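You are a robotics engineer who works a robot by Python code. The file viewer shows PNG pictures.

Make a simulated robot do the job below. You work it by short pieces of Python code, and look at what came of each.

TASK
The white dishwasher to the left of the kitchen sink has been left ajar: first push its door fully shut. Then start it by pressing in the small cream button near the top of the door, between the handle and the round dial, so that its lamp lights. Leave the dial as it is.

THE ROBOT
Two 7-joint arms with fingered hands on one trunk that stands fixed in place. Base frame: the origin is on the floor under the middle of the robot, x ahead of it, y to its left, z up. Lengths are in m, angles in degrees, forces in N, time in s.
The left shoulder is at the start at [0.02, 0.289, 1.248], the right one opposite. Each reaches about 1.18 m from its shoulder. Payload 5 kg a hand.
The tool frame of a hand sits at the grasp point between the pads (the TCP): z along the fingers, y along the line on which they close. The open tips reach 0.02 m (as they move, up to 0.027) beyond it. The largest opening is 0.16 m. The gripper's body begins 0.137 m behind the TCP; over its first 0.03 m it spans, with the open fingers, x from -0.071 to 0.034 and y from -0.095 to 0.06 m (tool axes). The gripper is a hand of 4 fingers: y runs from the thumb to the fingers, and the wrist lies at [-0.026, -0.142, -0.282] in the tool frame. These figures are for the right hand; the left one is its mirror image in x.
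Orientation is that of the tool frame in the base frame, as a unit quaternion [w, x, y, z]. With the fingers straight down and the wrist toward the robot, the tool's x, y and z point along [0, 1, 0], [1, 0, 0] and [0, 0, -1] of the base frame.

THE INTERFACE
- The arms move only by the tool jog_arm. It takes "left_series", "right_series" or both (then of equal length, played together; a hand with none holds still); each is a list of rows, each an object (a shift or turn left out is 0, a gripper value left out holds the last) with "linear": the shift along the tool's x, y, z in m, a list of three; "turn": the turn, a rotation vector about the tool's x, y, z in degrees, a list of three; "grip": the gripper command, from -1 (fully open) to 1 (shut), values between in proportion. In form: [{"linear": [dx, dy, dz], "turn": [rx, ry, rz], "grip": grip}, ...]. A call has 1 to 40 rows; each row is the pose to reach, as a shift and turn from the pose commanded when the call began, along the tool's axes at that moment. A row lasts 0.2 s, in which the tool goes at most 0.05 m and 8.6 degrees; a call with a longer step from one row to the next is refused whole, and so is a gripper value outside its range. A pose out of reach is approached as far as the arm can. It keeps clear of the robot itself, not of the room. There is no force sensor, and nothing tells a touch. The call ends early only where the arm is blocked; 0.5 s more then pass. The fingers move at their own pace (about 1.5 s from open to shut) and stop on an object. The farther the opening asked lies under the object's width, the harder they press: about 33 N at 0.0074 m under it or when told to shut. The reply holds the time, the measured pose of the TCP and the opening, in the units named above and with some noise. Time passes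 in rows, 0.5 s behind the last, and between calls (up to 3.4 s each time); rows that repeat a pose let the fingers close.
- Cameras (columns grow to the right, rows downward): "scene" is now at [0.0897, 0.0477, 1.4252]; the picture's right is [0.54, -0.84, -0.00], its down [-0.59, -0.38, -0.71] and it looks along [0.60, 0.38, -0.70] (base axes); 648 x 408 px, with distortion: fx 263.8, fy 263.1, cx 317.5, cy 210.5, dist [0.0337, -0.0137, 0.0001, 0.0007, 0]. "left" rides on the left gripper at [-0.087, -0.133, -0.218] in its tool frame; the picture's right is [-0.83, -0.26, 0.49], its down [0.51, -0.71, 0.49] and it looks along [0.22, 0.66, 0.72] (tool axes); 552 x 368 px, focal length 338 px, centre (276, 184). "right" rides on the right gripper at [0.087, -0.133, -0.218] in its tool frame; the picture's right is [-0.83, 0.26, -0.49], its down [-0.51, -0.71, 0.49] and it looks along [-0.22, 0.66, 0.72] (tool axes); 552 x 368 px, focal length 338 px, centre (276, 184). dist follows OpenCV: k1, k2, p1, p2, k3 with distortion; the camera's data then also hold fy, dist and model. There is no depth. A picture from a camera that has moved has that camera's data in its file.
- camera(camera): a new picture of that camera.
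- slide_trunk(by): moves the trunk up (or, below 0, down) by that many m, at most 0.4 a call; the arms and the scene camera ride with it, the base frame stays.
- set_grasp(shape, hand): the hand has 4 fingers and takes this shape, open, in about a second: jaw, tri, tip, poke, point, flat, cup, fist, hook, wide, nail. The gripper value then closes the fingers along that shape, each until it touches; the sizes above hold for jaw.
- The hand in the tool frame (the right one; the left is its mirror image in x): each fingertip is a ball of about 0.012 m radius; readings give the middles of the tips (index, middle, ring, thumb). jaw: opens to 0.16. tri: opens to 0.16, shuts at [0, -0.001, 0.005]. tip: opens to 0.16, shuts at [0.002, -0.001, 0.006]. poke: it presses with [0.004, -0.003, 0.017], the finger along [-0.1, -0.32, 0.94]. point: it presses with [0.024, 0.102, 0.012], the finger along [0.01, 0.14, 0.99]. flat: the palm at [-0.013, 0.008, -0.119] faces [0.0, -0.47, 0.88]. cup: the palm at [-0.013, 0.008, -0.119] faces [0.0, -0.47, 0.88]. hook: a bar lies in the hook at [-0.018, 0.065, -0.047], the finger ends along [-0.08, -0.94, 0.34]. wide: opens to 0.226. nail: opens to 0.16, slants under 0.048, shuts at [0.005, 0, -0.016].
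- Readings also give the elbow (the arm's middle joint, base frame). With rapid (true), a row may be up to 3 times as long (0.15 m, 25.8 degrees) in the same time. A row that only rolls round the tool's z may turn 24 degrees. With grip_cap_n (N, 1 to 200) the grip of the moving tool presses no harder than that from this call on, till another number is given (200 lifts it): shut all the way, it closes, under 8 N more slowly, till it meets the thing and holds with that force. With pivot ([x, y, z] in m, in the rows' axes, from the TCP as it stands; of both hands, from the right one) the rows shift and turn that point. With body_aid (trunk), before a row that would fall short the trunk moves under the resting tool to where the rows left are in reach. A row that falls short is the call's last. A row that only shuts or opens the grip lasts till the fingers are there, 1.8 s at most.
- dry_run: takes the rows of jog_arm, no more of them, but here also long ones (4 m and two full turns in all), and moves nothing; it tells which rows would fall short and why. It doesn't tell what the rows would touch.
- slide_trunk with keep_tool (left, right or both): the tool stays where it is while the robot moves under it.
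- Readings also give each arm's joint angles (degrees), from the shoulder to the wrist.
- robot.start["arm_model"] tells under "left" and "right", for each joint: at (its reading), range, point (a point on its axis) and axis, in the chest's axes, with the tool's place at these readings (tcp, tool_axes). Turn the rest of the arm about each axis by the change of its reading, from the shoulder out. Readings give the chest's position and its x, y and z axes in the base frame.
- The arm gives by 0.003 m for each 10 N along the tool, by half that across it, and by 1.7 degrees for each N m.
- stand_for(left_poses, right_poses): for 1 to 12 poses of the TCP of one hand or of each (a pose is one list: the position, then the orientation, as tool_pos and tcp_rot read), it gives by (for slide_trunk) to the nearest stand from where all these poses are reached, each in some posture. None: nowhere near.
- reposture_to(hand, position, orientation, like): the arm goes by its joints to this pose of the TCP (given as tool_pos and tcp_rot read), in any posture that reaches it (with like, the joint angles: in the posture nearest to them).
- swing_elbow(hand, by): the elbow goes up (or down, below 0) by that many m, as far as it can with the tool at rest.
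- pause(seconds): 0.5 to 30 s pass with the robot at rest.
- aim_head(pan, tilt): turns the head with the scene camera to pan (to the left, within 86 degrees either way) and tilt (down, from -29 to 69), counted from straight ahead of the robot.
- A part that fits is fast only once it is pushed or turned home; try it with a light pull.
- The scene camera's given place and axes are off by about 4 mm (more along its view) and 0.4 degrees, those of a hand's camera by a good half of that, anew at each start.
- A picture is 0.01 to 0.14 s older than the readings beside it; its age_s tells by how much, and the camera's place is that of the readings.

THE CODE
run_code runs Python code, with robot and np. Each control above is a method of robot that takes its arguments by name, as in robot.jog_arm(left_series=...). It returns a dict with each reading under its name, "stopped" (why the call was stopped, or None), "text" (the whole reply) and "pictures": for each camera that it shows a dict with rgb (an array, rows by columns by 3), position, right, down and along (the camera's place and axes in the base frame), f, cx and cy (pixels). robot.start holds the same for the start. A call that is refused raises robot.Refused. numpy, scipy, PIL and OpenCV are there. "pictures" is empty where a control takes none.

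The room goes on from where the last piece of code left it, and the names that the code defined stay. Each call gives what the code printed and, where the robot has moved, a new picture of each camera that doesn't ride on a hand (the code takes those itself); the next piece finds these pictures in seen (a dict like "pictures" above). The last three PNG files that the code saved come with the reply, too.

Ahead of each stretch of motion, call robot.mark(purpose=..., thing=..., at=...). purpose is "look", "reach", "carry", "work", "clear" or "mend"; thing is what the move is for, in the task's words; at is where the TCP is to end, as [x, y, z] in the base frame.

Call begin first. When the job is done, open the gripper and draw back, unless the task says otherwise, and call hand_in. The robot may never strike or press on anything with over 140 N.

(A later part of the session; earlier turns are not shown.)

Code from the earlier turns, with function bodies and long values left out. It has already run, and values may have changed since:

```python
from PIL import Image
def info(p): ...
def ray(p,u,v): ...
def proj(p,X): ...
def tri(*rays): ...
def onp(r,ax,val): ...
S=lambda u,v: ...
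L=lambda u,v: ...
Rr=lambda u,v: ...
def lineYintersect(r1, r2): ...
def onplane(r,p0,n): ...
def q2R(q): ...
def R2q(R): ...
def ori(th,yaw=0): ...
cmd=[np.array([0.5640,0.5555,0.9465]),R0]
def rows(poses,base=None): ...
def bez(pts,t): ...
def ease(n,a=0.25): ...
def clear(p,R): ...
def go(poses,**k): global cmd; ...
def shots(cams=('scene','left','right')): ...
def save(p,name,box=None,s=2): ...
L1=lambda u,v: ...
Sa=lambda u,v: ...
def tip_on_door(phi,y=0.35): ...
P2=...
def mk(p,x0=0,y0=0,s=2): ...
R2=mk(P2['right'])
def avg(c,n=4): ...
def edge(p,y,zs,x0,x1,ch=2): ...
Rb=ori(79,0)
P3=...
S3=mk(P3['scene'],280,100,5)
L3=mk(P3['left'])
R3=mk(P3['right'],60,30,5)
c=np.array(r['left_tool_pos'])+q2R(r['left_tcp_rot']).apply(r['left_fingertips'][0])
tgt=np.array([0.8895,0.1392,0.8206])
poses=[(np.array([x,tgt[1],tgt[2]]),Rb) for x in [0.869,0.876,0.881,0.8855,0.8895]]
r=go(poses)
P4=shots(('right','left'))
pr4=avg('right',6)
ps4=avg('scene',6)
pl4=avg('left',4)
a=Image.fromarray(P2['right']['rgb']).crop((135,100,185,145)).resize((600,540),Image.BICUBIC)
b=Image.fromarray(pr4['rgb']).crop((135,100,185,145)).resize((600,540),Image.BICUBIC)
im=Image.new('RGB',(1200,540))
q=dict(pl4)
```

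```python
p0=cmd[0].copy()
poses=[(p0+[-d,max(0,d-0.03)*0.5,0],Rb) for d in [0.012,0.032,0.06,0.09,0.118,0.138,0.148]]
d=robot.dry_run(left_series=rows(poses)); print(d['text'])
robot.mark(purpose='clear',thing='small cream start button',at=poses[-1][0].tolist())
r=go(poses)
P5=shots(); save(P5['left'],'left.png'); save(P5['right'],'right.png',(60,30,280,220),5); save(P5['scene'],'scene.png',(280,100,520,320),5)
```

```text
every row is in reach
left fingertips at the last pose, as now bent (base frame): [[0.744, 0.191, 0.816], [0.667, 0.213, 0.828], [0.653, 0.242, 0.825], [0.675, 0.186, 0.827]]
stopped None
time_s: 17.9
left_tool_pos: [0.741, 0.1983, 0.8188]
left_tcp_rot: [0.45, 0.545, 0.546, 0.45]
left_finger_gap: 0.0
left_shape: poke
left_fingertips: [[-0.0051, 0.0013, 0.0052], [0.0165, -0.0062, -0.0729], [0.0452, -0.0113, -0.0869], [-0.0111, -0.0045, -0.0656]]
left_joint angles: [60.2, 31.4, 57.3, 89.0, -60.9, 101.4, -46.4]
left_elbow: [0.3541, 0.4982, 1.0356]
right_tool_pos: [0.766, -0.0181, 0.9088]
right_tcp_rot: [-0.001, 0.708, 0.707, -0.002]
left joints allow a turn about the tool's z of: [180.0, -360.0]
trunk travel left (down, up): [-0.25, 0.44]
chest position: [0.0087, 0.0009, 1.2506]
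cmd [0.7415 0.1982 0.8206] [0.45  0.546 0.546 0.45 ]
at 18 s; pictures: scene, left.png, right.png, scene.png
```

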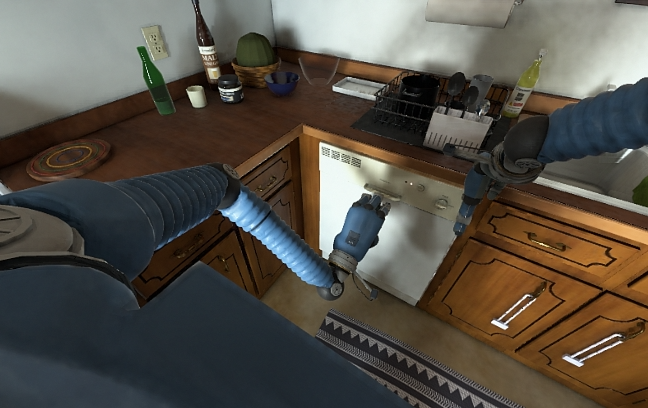

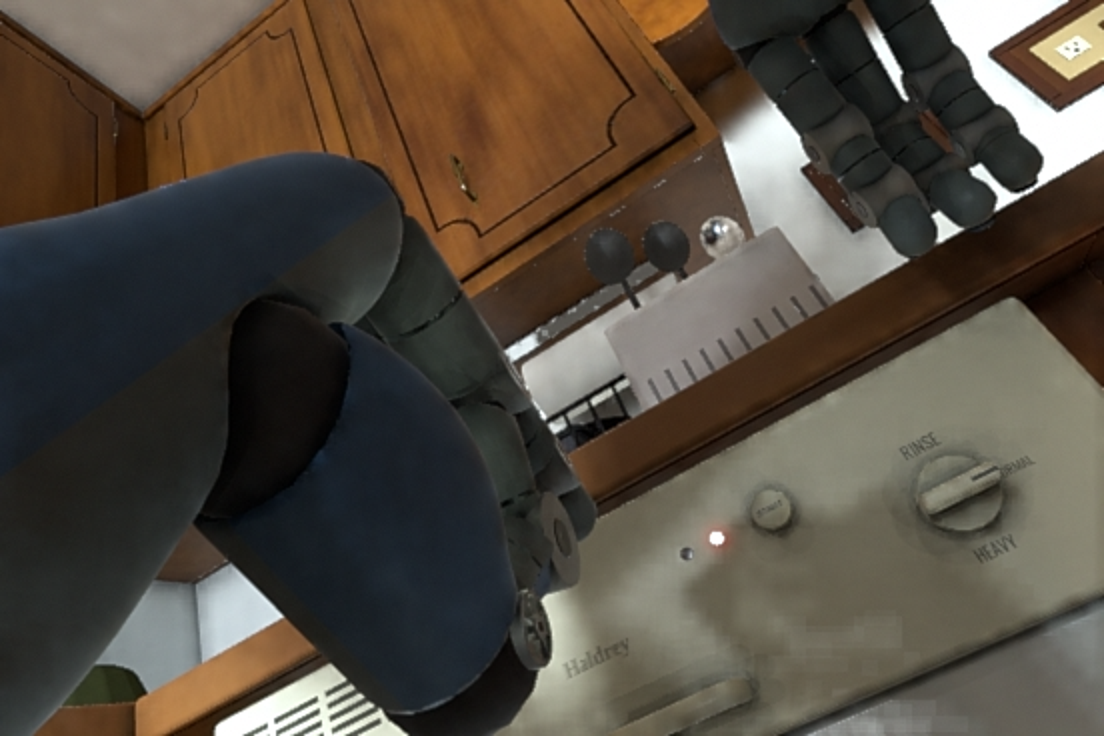

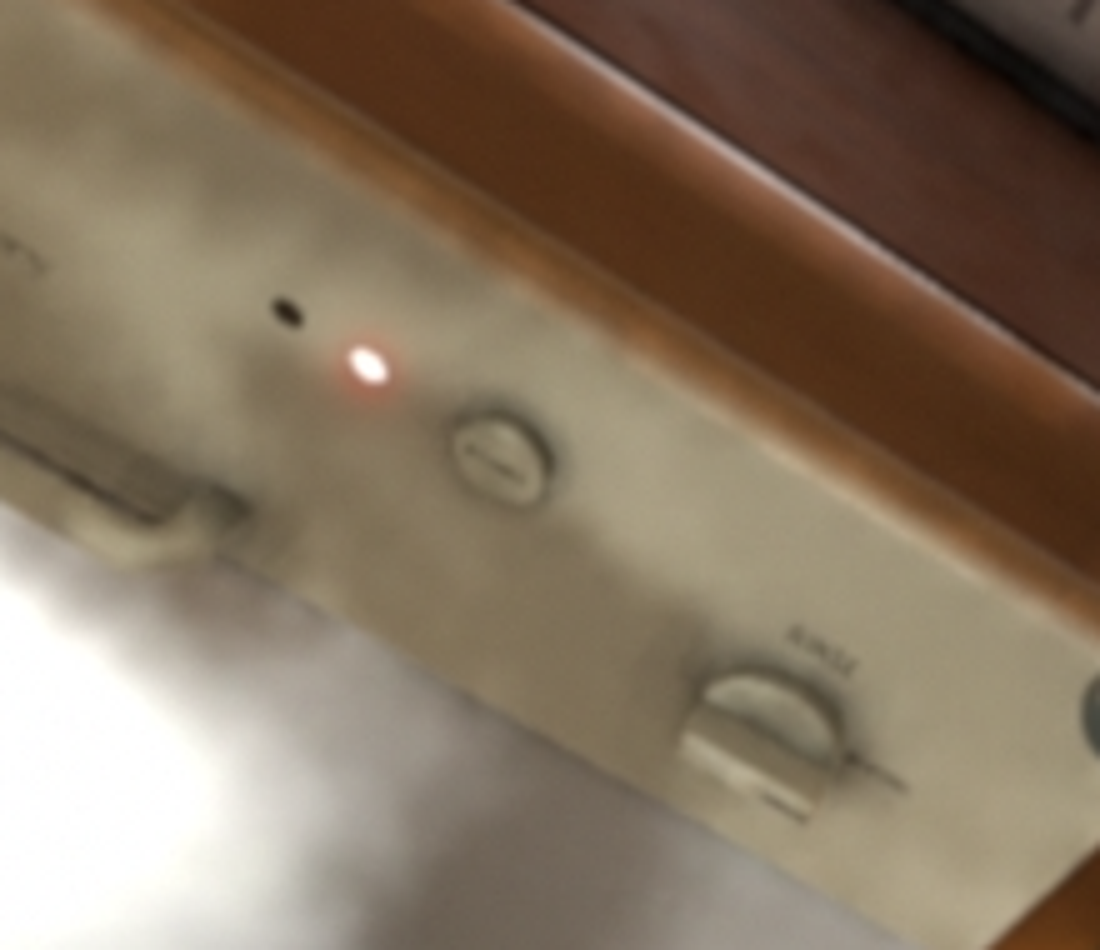

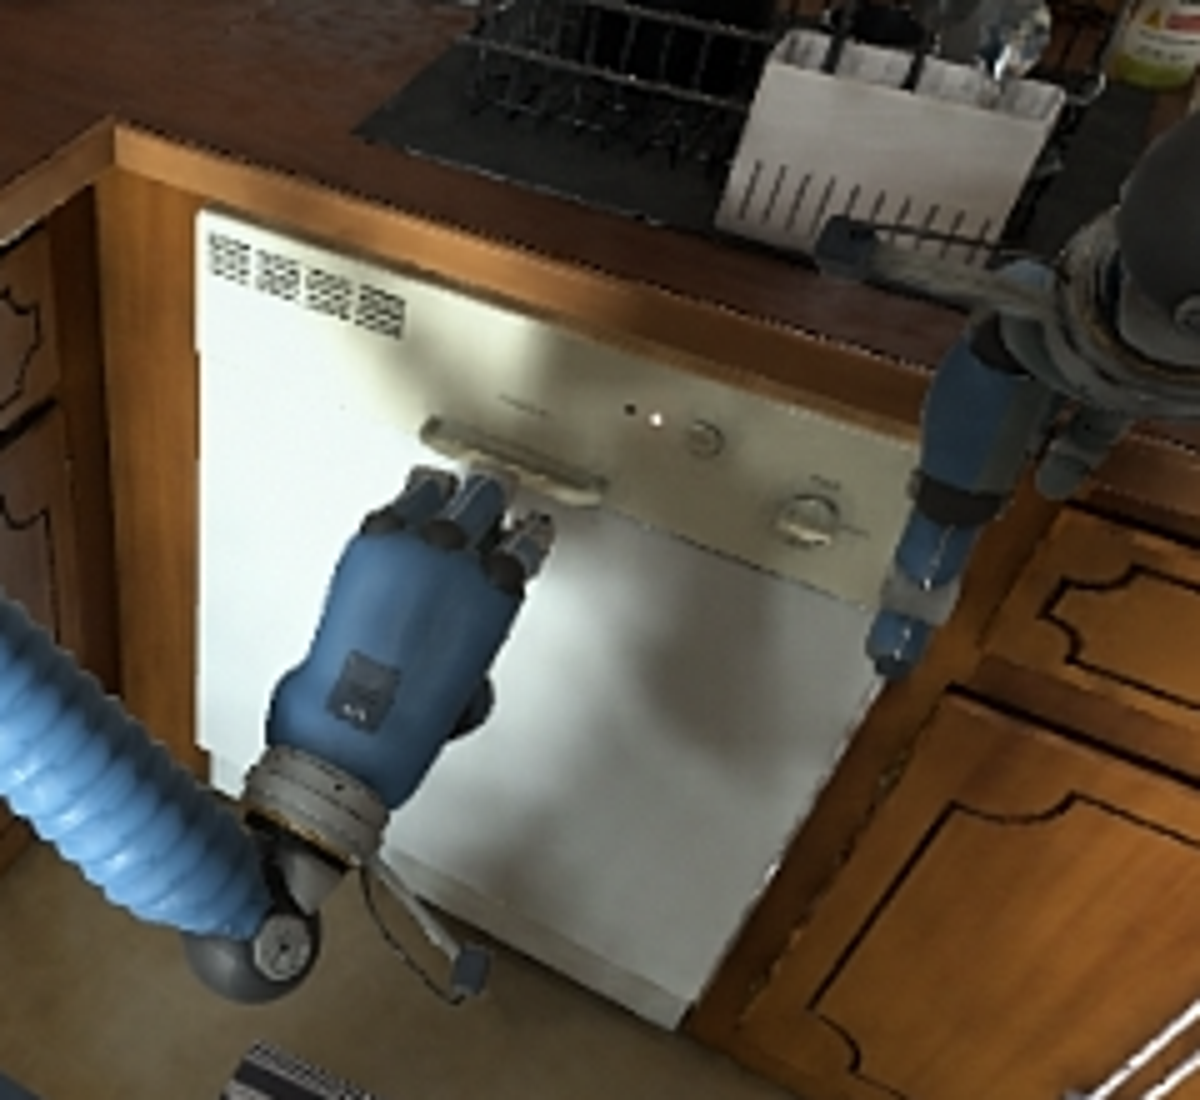

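Request:
hand_in()

```text
Handed in.
```

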